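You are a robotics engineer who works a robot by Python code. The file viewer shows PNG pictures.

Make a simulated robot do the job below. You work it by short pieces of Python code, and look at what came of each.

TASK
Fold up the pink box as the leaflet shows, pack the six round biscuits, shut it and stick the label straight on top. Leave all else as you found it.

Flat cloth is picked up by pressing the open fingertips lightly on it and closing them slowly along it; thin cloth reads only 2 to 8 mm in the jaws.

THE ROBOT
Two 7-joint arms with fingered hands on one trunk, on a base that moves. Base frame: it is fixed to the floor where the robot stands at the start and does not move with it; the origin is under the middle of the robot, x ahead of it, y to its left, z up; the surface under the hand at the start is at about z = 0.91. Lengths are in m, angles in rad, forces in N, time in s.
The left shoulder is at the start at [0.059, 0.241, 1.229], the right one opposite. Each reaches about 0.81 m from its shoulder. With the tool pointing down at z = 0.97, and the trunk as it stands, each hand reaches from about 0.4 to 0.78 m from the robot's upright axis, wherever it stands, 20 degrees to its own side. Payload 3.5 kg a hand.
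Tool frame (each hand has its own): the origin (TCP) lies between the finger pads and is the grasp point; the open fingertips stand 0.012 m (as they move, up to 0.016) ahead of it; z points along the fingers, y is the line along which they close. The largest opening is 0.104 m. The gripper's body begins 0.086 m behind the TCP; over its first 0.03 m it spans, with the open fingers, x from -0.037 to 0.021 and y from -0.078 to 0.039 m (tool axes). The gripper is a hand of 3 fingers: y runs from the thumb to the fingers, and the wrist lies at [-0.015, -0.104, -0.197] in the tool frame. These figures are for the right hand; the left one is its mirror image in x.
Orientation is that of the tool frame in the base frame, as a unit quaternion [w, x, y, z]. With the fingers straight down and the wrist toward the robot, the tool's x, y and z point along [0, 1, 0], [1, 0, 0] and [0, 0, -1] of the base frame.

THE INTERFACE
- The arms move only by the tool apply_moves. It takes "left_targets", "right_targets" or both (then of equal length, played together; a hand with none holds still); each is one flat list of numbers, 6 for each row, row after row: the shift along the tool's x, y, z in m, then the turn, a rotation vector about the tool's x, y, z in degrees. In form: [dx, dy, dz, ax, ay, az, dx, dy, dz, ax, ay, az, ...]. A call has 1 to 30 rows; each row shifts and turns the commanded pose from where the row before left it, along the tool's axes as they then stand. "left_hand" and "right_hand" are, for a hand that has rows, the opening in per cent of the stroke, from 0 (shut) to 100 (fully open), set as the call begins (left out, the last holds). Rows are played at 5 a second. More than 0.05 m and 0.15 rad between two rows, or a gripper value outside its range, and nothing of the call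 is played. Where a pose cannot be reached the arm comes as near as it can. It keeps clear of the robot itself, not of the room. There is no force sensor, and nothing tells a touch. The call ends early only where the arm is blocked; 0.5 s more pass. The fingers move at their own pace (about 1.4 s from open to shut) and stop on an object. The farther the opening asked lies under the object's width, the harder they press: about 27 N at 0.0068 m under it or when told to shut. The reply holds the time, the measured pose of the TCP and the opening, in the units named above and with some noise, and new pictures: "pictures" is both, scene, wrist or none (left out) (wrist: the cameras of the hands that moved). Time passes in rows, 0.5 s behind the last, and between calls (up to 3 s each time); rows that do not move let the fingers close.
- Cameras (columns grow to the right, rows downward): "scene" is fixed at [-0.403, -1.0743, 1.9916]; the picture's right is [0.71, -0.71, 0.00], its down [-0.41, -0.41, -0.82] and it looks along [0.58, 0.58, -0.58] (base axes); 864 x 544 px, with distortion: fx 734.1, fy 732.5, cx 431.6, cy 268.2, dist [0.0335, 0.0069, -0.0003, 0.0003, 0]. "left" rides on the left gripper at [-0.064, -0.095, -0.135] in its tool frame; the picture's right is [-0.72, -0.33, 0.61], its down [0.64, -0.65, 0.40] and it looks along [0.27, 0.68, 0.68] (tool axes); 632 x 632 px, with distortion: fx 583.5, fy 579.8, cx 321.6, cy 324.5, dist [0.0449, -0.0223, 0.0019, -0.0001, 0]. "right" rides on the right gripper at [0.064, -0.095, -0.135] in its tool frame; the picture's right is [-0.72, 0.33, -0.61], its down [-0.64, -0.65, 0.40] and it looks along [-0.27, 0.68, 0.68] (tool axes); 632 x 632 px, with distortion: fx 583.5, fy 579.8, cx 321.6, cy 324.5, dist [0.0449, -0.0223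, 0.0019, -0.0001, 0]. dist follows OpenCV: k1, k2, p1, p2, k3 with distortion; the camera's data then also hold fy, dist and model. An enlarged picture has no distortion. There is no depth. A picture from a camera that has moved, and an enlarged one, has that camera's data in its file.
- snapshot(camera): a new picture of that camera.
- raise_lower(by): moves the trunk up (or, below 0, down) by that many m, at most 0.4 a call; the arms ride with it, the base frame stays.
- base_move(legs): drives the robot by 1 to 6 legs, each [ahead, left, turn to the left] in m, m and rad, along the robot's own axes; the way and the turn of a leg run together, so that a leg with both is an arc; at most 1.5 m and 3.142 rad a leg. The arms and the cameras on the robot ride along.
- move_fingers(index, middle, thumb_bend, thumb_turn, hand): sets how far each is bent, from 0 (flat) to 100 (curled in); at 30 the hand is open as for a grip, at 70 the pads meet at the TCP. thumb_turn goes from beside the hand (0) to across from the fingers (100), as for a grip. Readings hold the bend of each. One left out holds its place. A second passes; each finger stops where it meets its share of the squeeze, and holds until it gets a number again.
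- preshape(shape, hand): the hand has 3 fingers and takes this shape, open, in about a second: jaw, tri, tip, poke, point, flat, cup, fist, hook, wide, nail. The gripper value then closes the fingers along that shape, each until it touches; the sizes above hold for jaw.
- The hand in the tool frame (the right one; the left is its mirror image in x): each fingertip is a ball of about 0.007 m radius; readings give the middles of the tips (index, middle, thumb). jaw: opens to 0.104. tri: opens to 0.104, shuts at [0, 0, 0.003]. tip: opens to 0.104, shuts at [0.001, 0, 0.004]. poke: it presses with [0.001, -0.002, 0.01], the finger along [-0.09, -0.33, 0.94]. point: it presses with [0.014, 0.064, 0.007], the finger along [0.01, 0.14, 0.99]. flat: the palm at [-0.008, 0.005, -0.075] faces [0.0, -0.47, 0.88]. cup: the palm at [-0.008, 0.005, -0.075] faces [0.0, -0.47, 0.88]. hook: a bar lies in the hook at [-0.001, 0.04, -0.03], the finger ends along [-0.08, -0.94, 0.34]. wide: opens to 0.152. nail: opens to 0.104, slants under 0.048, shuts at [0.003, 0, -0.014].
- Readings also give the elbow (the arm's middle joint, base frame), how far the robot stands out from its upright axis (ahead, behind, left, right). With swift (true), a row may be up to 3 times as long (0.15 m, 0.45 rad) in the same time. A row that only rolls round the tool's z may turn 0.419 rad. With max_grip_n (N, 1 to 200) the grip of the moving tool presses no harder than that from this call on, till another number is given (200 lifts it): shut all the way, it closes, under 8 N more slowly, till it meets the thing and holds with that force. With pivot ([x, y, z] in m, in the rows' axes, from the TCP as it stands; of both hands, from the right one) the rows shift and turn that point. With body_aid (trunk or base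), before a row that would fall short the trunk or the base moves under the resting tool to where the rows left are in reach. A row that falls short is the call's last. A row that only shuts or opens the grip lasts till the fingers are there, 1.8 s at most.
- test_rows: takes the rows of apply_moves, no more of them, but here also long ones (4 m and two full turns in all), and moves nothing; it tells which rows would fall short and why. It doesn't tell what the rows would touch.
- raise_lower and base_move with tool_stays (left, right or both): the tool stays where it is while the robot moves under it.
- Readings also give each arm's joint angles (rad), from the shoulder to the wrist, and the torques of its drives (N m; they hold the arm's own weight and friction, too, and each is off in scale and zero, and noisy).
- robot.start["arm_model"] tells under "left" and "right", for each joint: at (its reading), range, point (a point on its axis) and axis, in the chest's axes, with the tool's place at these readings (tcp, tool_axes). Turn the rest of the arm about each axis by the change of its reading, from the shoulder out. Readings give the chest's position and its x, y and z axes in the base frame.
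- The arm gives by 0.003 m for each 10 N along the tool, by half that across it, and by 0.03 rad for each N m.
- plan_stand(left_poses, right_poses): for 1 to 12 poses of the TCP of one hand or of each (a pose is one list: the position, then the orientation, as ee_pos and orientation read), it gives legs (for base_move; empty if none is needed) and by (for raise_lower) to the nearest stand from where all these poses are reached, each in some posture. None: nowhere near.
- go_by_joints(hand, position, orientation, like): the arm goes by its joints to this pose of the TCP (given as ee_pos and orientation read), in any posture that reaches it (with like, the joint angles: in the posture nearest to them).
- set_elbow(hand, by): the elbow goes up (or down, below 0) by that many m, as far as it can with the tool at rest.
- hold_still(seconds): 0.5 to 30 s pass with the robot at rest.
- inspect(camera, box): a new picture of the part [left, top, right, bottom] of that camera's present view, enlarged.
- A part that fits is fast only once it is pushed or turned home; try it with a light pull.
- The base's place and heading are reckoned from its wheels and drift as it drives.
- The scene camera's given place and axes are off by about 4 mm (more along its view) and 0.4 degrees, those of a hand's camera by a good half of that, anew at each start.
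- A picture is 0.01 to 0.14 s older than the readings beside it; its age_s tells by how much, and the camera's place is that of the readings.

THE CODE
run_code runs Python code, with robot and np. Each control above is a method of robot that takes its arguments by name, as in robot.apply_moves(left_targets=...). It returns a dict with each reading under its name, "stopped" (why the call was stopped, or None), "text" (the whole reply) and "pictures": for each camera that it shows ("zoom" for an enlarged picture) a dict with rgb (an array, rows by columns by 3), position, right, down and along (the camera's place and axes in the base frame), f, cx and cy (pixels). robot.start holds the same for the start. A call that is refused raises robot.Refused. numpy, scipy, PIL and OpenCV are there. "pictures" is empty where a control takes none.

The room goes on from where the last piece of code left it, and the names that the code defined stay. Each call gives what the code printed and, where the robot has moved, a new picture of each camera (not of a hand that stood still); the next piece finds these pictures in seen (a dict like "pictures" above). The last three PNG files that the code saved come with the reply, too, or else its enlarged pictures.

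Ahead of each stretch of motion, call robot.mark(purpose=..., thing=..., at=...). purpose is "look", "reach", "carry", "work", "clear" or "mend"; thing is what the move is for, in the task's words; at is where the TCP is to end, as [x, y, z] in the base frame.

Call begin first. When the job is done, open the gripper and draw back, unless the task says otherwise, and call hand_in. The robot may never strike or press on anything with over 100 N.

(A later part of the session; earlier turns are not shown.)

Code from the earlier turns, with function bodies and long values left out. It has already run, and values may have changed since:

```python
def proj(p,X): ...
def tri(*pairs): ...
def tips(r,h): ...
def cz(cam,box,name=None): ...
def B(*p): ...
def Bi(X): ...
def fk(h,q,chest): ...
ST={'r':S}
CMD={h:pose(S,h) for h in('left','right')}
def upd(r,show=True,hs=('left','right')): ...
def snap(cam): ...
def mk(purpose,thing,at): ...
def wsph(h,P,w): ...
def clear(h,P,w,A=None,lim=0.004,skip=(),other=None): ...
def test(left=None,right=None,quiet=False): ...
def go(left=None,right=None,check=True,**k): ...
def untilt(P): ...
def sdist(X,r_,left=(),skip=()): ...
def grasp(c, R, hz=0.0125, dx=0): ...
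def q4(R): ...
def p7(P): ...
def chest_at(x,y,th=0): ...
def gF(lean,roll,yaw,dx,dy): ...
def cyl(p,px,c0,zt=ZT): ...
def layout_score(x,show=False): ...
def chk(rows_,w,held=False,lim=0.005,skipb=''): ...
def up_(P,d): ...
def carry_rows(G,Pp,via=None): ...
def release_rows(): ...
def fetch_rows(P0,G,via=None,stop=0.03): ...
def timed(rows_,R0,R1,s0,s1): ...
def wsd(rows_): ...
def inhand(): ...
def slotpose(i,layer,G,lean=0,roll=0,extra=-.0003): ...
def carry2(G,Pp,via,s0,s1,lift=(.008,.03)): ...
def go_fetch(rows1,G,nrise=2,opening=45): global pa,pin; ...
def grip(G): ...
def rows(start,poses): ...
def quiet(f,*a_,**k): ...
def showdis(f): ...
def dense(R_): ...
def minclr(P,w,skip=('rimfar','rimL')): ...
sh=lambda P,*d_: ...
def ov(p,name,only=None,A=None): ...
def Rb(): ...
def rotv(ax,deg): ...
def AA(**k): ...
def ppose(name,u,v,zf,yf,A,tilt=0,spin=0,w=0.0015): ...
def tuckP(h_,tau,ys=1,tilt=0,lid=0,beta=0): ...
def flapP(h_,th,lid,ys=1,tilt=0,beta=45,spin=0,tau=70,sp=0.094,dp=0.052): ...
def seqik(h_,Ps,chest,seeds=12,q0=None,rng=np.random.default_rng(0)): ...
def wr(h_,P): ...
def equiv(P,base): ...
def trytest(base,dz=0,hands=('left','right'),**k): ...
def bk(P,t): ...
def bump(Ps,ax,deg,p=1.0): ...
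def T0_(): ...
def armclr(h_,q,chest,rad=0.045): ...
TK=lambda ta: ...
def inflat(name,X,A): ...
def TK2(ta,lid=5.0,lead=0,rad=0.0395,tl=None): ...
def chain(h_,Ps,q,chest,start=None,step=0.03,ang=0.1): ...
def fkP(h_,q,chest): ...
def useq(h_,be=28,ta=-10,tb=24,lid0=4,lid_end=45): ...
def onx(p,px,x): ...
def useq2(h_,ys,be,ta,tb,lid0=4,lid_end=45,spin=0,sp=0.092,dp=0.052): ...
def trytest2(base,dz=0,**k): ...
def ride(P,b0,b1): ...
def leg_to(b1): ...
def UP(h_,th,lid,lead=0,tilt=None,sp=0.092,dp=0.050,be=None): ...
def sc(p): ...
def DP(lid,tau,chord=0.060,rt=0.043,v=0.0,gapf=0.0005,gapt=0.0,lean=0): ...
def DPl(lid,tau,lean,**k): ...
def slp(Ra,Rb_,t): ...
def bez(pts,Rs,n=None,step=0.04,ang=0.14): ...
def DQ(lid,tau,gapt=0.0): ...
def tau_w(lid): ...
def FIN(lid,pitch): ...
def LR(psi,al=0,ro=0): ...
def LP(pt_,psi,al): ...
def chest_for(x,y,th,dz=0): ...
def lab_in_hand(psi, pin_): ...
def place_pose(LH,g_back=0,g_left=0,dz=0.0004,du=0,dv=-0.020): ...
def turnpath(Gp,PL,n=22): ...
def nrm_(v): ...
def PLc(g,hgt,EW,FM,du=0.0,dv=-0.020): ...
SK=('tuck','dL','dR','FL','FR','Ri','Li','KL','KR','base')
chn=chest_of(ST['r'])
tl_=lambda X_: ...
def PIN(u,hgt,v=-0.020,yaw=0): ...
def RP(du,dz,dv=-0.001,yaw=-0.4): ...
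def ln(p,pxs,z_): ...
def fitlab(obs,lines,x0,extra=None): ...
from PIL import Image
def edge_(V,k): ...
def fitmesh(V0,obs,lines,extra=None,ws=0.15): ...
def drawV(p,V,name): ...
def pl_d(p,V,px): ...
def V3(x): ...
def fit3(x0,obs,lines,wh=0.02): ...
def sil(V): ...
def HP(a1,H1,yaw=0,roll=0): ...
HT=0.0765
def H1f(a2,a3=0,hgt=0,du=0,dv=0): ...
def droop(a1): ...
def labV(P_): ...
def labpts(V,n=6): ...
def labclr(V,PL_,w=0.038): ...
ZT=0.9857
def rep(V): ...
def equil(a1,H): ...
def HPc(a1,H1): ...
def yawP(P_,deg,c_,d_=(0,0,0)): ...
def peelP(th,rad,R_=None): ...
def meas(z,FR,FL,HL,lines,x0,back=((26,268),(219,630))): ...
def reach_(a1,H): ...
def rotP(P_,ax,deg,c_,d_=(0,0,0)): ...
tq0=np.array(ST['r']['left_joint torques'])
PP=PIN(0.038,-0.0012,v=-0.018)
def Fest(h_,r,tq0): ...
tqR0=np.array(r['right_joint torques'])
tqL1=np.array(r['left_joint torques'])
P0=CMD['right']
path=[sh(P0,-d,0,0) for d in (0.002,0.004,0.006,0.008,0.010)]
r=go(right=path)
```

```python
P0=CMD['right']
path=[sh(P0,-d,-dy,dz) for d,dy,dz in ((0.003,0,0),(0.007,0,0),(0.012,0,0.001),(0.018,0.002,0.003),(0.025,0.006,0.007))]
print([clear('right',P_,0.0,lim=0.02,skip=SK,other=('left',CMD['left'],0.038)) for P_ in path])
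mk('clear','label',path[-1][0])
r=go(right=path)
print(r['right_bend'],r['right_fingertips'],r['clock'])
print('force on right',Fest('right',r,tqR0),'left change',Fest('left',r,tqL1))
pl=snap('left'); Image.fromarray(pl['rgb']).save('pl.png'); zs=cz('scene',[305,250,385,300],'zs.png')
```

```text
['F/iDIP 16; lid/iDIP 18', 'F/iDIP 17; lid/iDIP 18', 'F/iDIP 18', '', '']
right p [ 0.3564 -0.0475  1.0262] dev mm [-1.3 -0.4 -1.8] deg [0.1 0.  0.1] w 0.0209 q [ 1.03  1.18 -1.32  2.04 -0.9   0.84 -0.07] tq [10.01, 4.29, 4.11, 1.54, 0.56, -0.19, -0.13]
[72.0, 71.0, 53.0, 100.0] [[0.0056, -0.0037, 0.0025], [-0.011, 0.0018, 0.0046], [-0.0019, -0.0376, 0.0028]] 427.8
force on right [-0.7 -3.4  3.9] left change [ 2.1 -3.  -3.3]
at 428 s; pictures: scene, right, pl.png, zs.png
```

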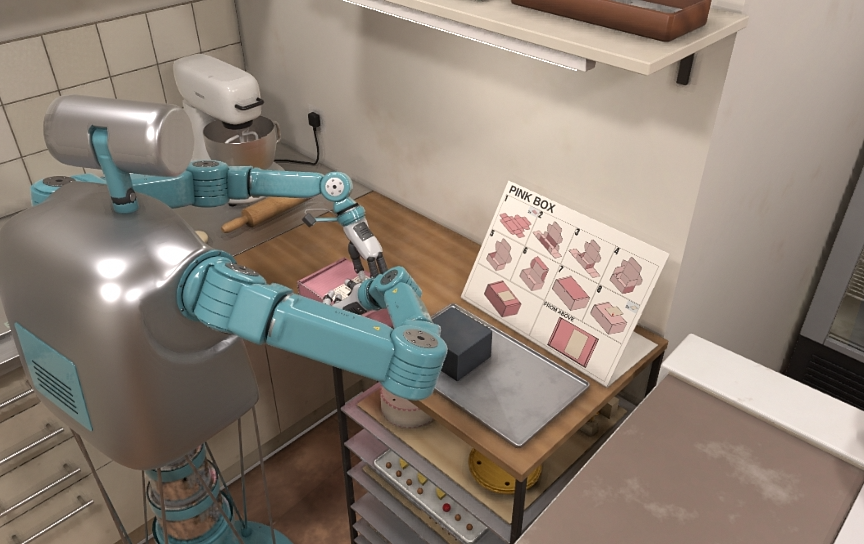

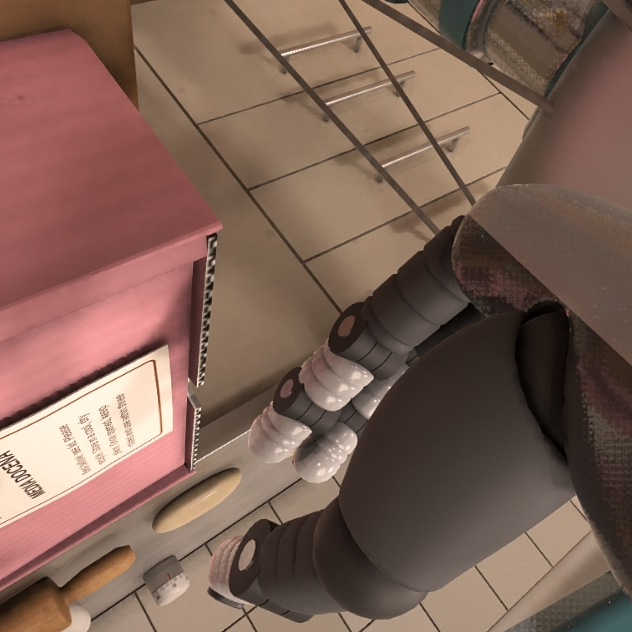

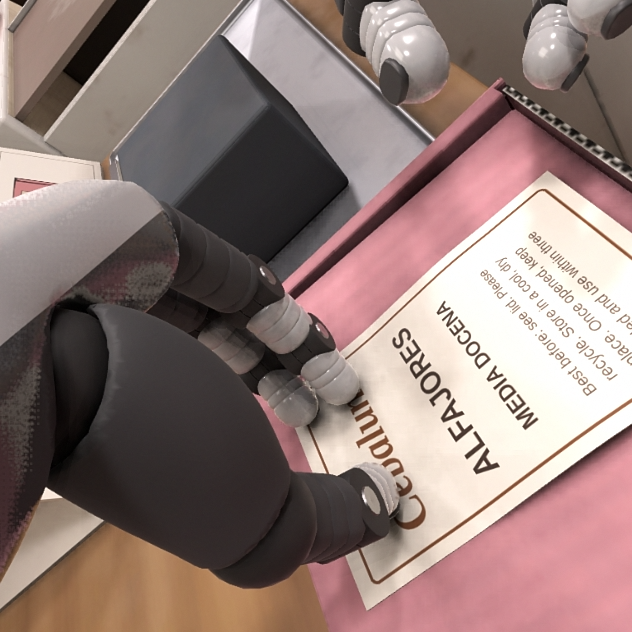

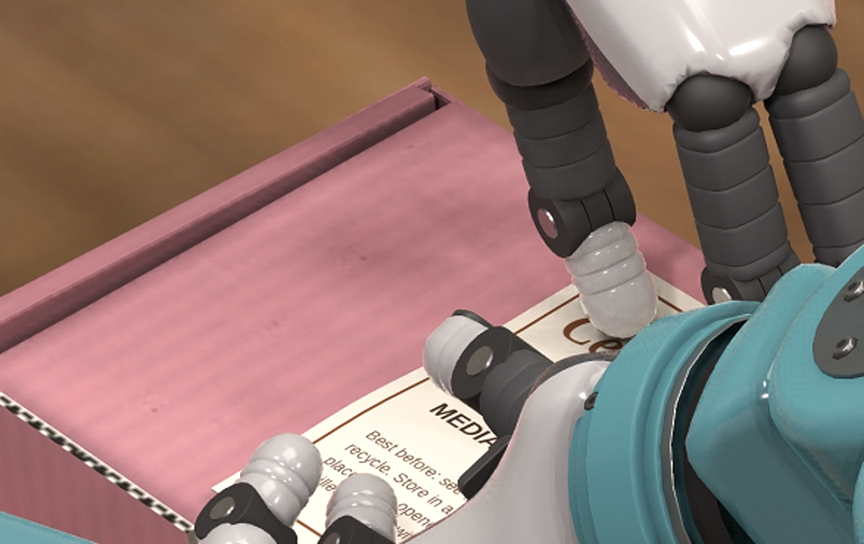

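```python
P0=CMD['right']; Rend=(np.array([0.385,-0.215,1.115]),Rb()@rotv((0,0,1),4)@rotv((1,0,0),-22)@rotv((0,1,0),-18)@Rb().T@P0[1])
Rp=bez([P0[0],P0[0]+[-0.005,-0.03,0.05],Rend[0]],[P0[1],Rend[1]],n=9)
v_=-0.018
Lp=[PIN(u,x,v=v_) for u,x in [(0.038,0.003),(0.034,0.010),(0.020,0.014),(0.004,0.011),(-0.002,0.005),(-0.002,0.001),(-0.002,-0.003),(-0.002,-0.0035),(-0.002,-0.0035)]]
for a_,b_ in zip(Lp,Rp):
    n,X,r_=wsph('right',b_,0.06); o_=sdist(X,r_)
    print(np.round(b_[0],3),clear('right',b_,0.06,lim=0.012,skip=SK,other=('left',a_,0.038)),round(o_['disp'].min()*1000))
qs,e,mg,wh=chain('right',Rp,ST['r']['right_joint angles'],chn,start=CMD['right']); print(e,mg,np.round(qs[-1],2),armclr('right',qs[-1],chn))
print(test(Lp,Rp,True))
```

```text
[ 0.357 -0.059  1.043]  82
[ 0.358 -0.075  1.057]  108
[ 0.36  -0.094  1.069]  130
[ 0.363 -0.113  1.079]  135
[ 0.367 -0.133  1.088]  128
[ 0.371 -0.153  1.096]  120
[ 0.376 -0.174  1.103]  112
[ 0.38  -0.194  1.109]  108
[ 0.385 -0.215  1.115]  108
1.70554125904023e-13 0.36959141791770556 [ 1.32  1.52 -1.18  2.03 -1.02  1.35 -0.19] ('disp', 222, array([ 0.13, -0.49,  1.27]), array([ 0.37, -0.35,  1.29]))
every row is in reach
left fingertips at the last pose, as now bent (base frame): [[0.423, -0.038, 0.99], [0.44, -0.042, 0.99], [0.428, 0.0, 0.991]]
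right fingertips at the last pose, as now bent (base frame): [[0.392, -0.217, 1.113], [0.377, -0.206, 1.116], [0.408, -0.206, 1.143]]
at 428 s; pictures: scene
```

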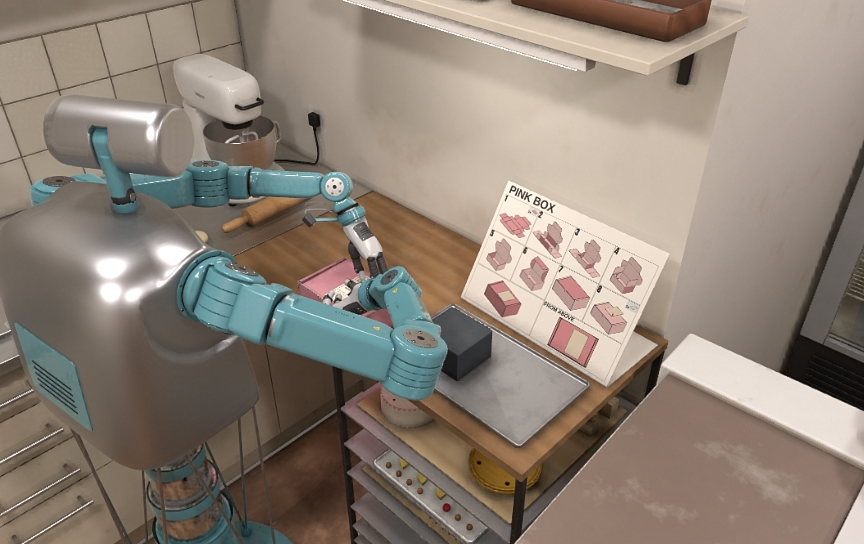

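```python
print([clear('right',b_,min(0.03+0.02*i,0.11),lim=0.012,skip=SK,other=('left',a_,0.038)) for i,(a_,b_) in enumerate(zip(Lp,Rp))])
mk('work','label',Lp[-1][0])
r=go(left=Lp,right=Rp,lh=36,rh=70,max_grip_n=200)
print('force on left',Fest('left',r,tq0),Bi(tips(r,'left'))-[0,0,HT])
```

```text
['', '', '', '', '', '', '', '', '']
left p [ 0.43   -0.0181  0.9955] dev mm [ 0.3 -0.1  2.7] deg [ 0.  0. -0.] w 0.037 q [ 1.43  0.08 -1.52  1.21  1.75 -0.99 -0.7 ] tq [12.37, -0.86, 3.88, 1.28, -0.02, 0.24, -0.02]
right p [ 0.385  -0.2159  1.1154] dev mm [ 0.  -0.9  0.4] deg [ 0.   0.  -0.1] w 0.0982 q [ 1.27  1.51 -1.14  2.01 -1.02  1.36 -0.2 ] tq [7.79, 3.74, 4.08, 0.18, 0.32, -0.32, 0.02]
force on left [-0.9  0.8  6.1] [[-0.0076 -0.0444  0.0054]
 [ 0.0094 -0.0428  0.0055]
 [-0.0016  0.0091  0.0074]]
at 430 s; pictures: scene, right, left
```

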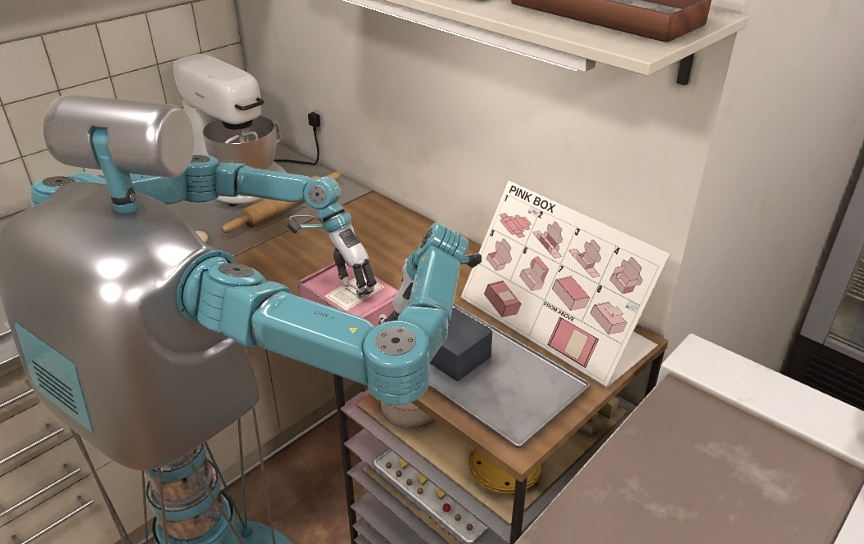

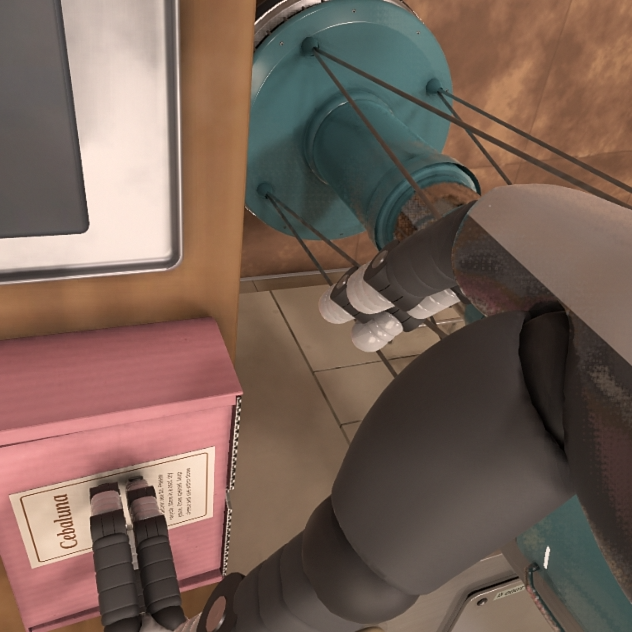

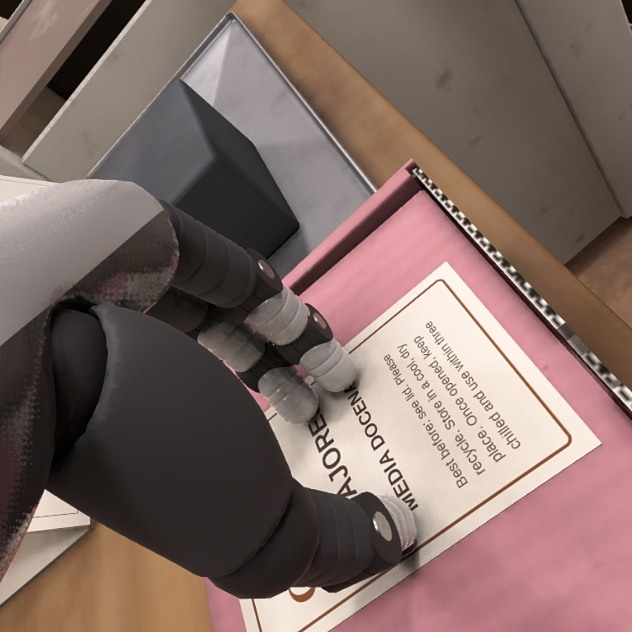

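```python
Lp=[PIN(u,x,v=v_) for u,x in [(-0.002,0.002),(-0.006,0.009),(-0.020,0.013),(-0.035,0.009),(-0.040,0.003),(-0.040,-0.001),(-0.040,-0.0045),(-0.040,-0.0055),(-0.040,-0.0055)]]
mk('work','label',Lp[-1][0])
r=go(left=Lp,lh=36)
print('force on left',Fest('left',r,tq0),Bi(tips(r,'left'))-[0,0,HT])
```

```text
left p [ 0.3926 -0.0181  0.9955] dev mm [ 0.9 -0.3  4.7] deg [-0.3 -0.1 -0. ] w 0.0366 q [ 1.44  0.15 -1.58  1.44  1.69 -0.92 -0.53] tq [11.92, -0.86, 2.95, 0.99, -0.06, -0.27, 0.12]
force on left [-0.6  0.6  7.9] [[-0.045  -0.0446  0.0055]
 [-0.0279 -0.0437  0.0061]
 [-0.039   0.0089  0.0072]]
at 432 s; pictures: scene, left
```

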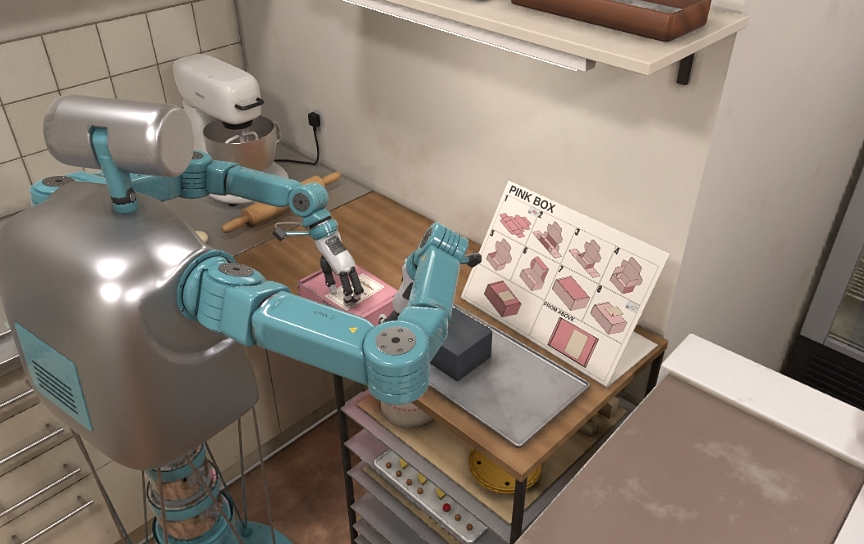

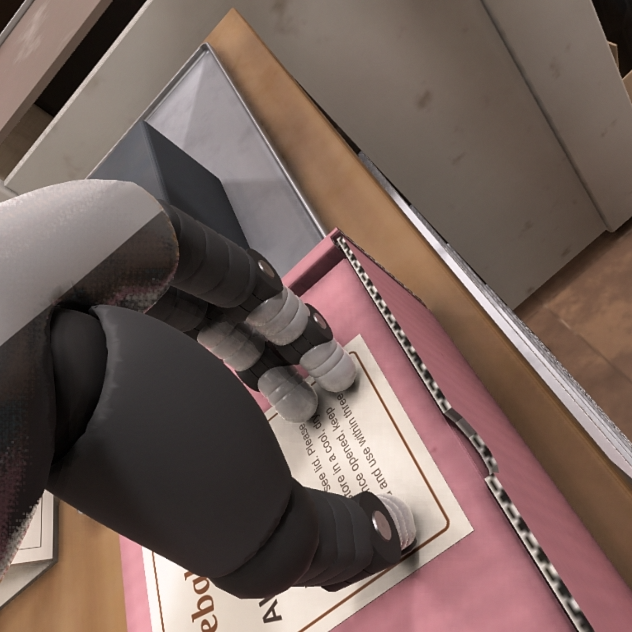

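```python
Lend=PIN(0.055,0.14,v=0.075)
cam={'position':Lend[0]+Lend[1]@np.array([-0.064,-0.095,-0.135]),'right':Lend[1]@np.array([-0.72,-0.33,0.61]),'down':Lend[1]@np.array([0.64,-0.65,0.40]),'along':Lend[1]@np.array([0.27,0.68,0.68]),'f':583.5,'cx':321.6,'cy':324.5}
print(np.round(proj(cam,np.array([B(u,v,HT) for u in(-0.07,0.07) for v in(-0.1,0.1)]))))
P1=PIN(-0.040,0.012,v=v_)
Lp=[P1]+bez([P1[0],P1[0]+[0,0.005,0.075],Lend[0]],[P1[1],Lend[1]],step=0.032)
mk('clear','label',Lend[0])
r=go(left=Lp,lh=100)
```

```text
[[530. 162.]
 [827. 401.]
 [363. 309.]
 [530. 589.]]
left p [0.4872 0.0752 1.1359] dev mm [ 0.   0.5 -0.4] deg [-0.3  0.1 -0. ] w 0.098 q [ 1.65  0.17 -1.35  1.01  1.95 -1.34 -0.89] tq [16.73, -0.27, 4.94, 1.67, 0.41, 0.38, 0.13]
at 435 s; pictures: scene, left
```

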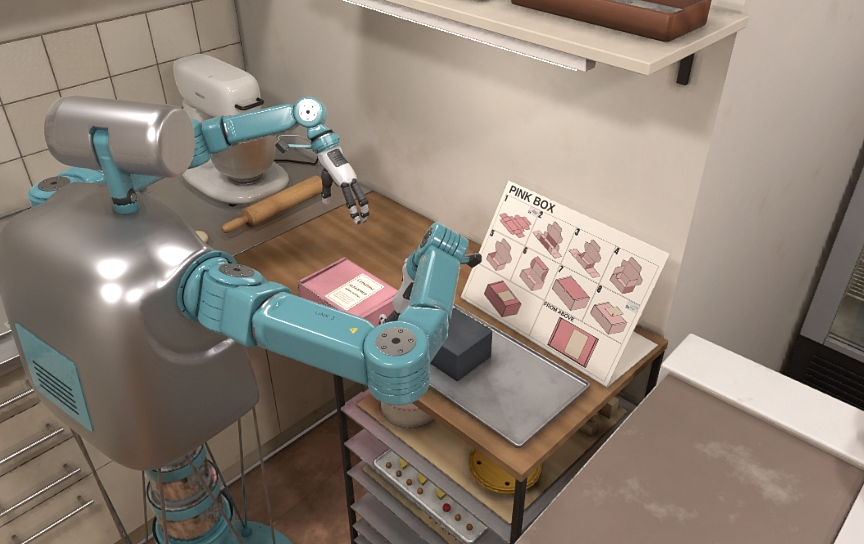

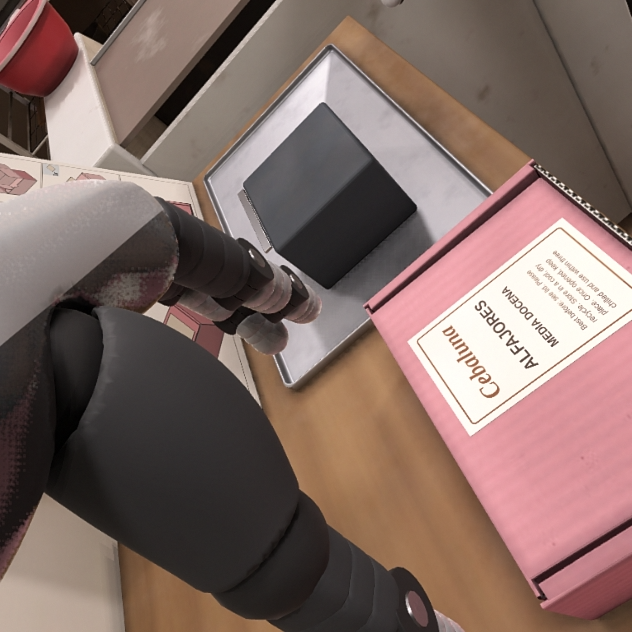

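```python
zr=cz('right',[0,322,310,632],'zr.png'); zl=cz('left',[342,150,632,440],'zl.png'); zs=cz('scene',[290,250,410,326],'zs.png')
```

```text
at 438 s; pictures: zr.png, zl.png, zs.png
```

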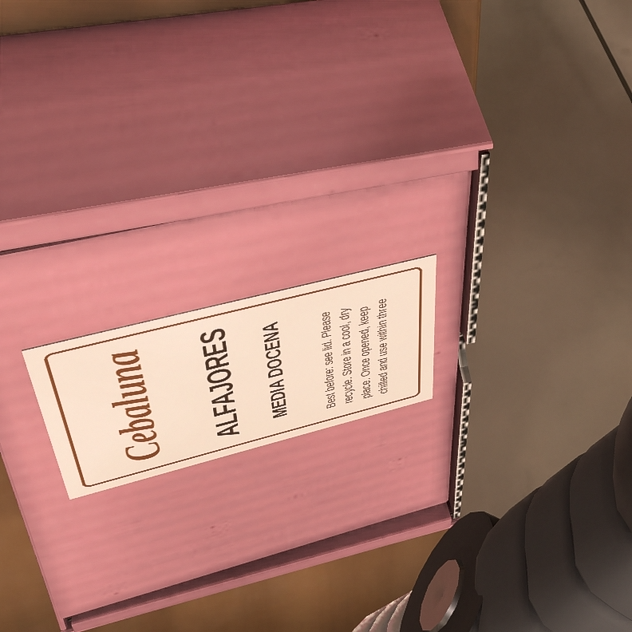

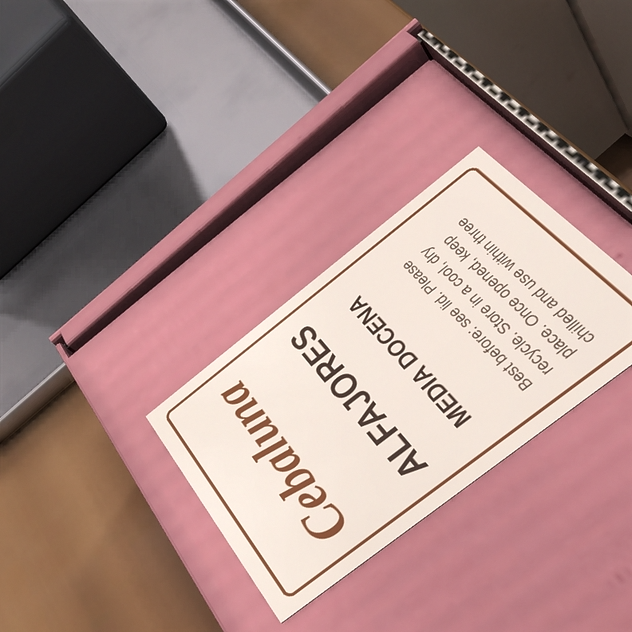

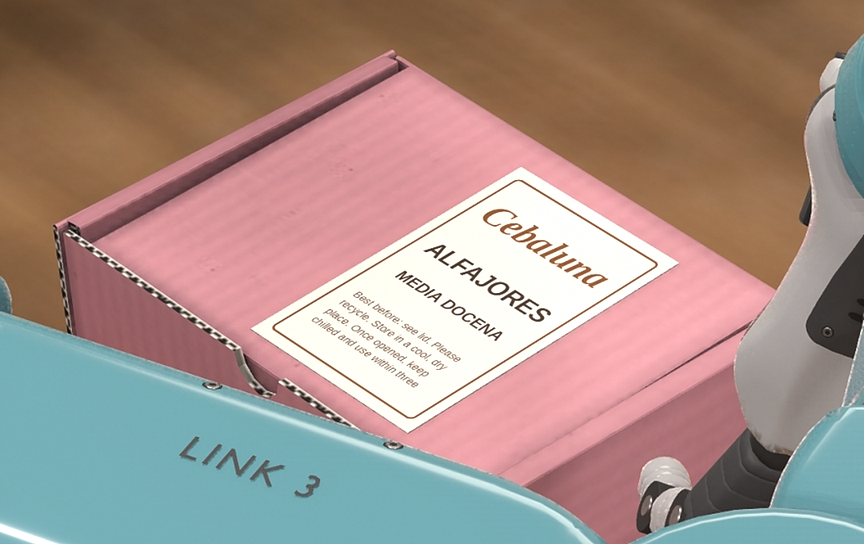

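```python
zs_=sc(zs); Z=ZT-0.0008
print('scene label',ln(zs_,[(521,167),(679,262)],Z),ln(zs_,[(521,167),(251,329)],Z),ln(zs_,[(679,262),(411,433)],Z))
print('scene lid back',ln(zs_,[(410,63),(775,288)],ZT),'left wall',ln(zs_,[(54,224),(392,50)],ZT))
print('left label',ln(zl,[(146,417),(282,623)],Z),ln(zl,[(146,417),(479,147)],Z),'lid',ln(zl,[(66,363),(222,630)],ZT),ln(zl,[(50,338),(416,18)],ZT))
print('right label',ln(zr,[(22,350),(436,255)],Z),'wall',ln(zr,[(2,219),(492,146)],ZT))
p0=robot.start['pictures']['scene']['rgb']; p1=snap('scene')['rgb']
Image.fromarray(np.vstack([p0,p1])).resize((1080,1360)).save('cmp.png')
```

```text
scene label ([[0.059, 0.0203], [0.06, -0.0553]], np.float64(0.8)) ([[0.059, 0.0203], [-0.0581, 0.0149]], np.float64(2.7)) ([[0.06, -0.0553], [-0.0568, -0.0614]], np.float64(3.0))
scene lid back ([[0.0718, 0.0917], [0.0713, -0.0882]], np.float64(-0.2)) left wall ([[-0.0682, 0.1034], [0.0725, 0.1021]], np.float64(-0.5))
left label ([[0.0544, -0.053], [0.0534, 0.0231]], np.float64(0.8)) ([[0.0544, -0.053], [-0.0592, -0.0511]], np.float64(-0.9)) lid ([[0.0663, -0.0885], [0.0671, 0.0153]], np.float64(-0.5)) ([[0.0666, -0.101], [-0.0741, -0.1006]], np.float64(-0.2))
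right label ([[0.0584, -0.0529], [-0.0553, -0.0586]], np.float64(2.9)) wall ([[0.0543, -0.1057], [-0.0699, -0.1027]], np.float64(-1.3))
at 440 s; pictures: cmp.png
```

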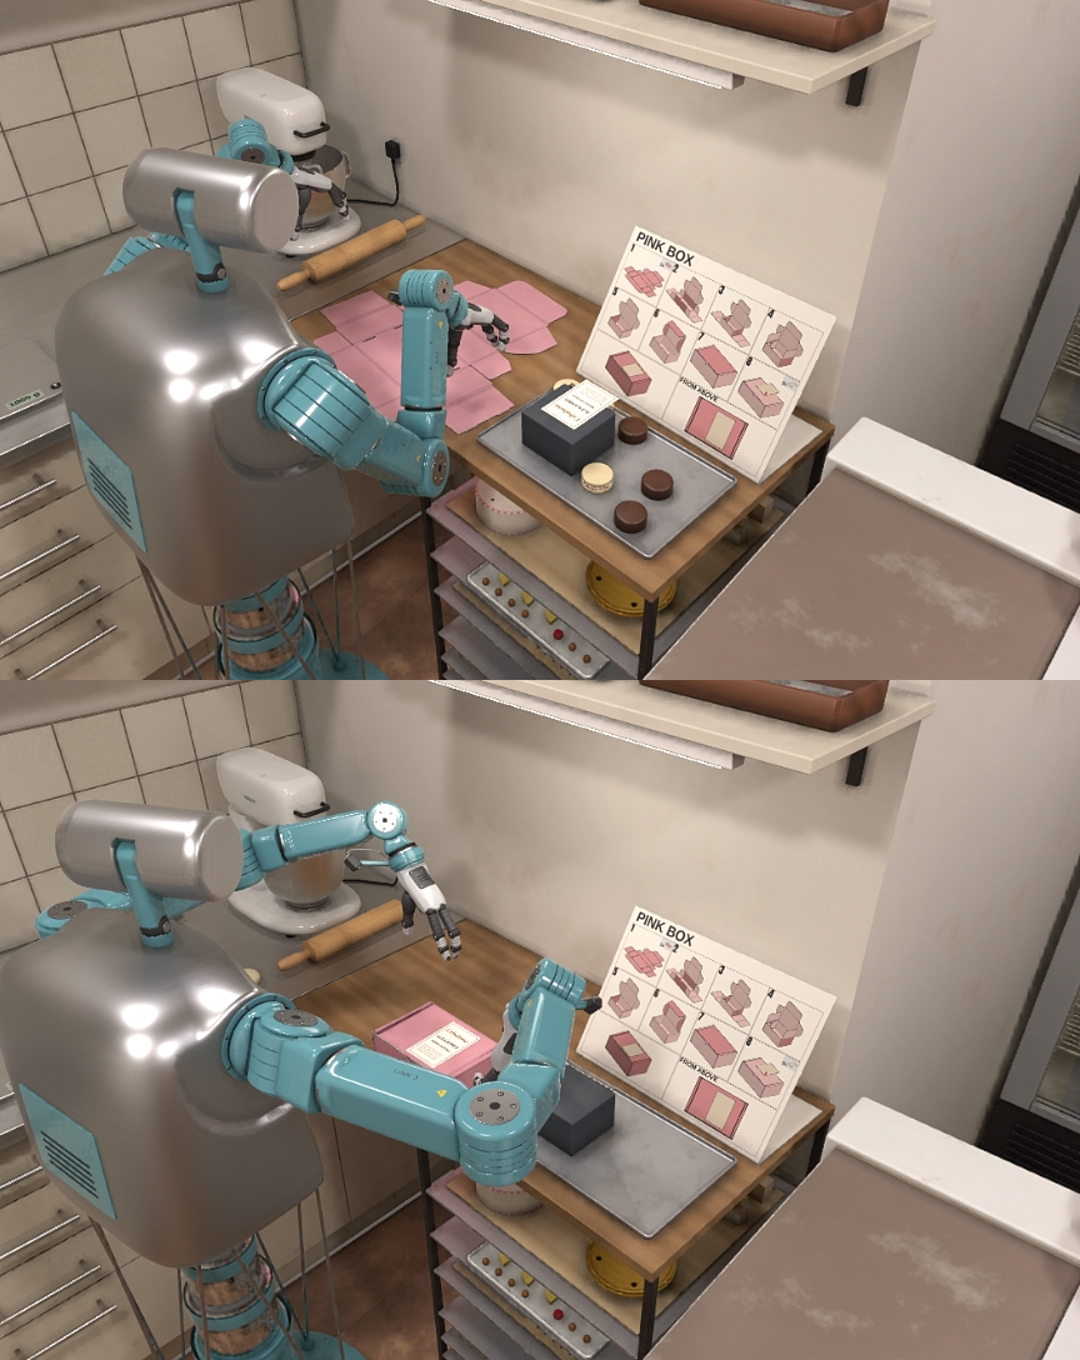

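```python
for nm,prs in {'label back R':((zl,(146,417)),(zr,(22,350)),(zs_,(679,262))),'label back L':((zl,(282,623)),(zr,(70,499)),(zs_,(521,167))),'label front R':((zl,(479,147)),(zr,(436,255)),(zs_,(411,433))),'wall front R':((zl,(416,18)),(zr,(492,146)))}.items():
    X,e=tri(*prs); print(nm,np.round(Bi(X),4),e)
zs2=cz('scene',[294,272,344,312],'zs2.png'); zr2=cz('right',[190,380,270,600],'zr2.png'); zl3=cz('left',[500,140,632,272],'zl3.png')
```

```text
label back R [ 0.0574 -0.0547  0.0756] [0.0031, 0.0012, 0.0025]
label back L [0.0564 0.0215 0.0756] [0.0033, 0.0013, 0.0028]
label front R [-0.0567 -0.0557  0.0719] [0.0035, 0.0011, 0.0033]
wall front R [-0.0724 -0.1011  0.075 ] [0.0019, 0.0019]
at 443 s; pictures: zs2.png, zr2.png, zl3.png
```

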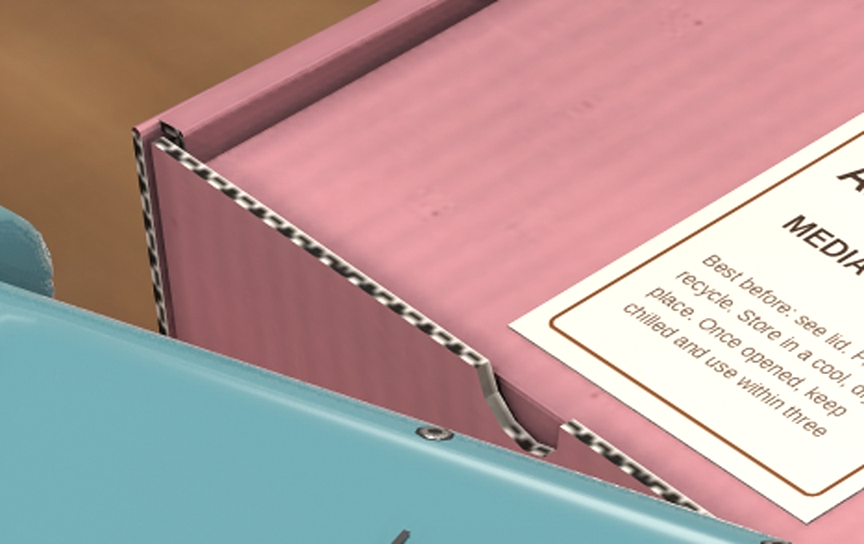

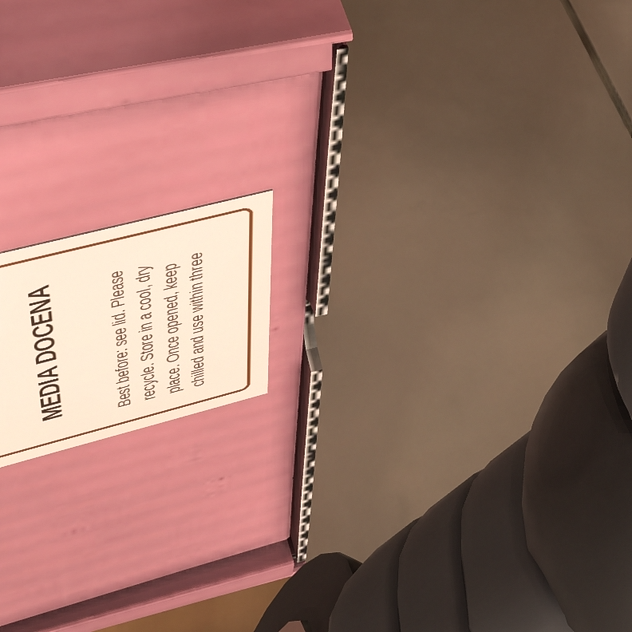

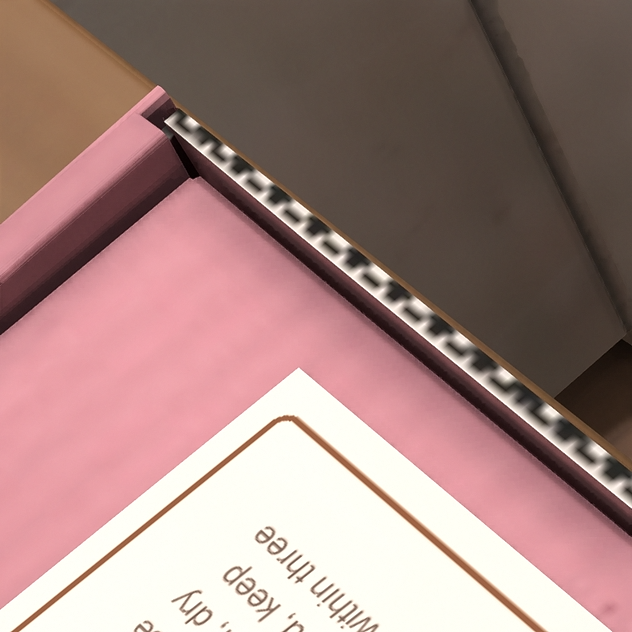

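Request:
hand_in()

```text
Handed in.
```

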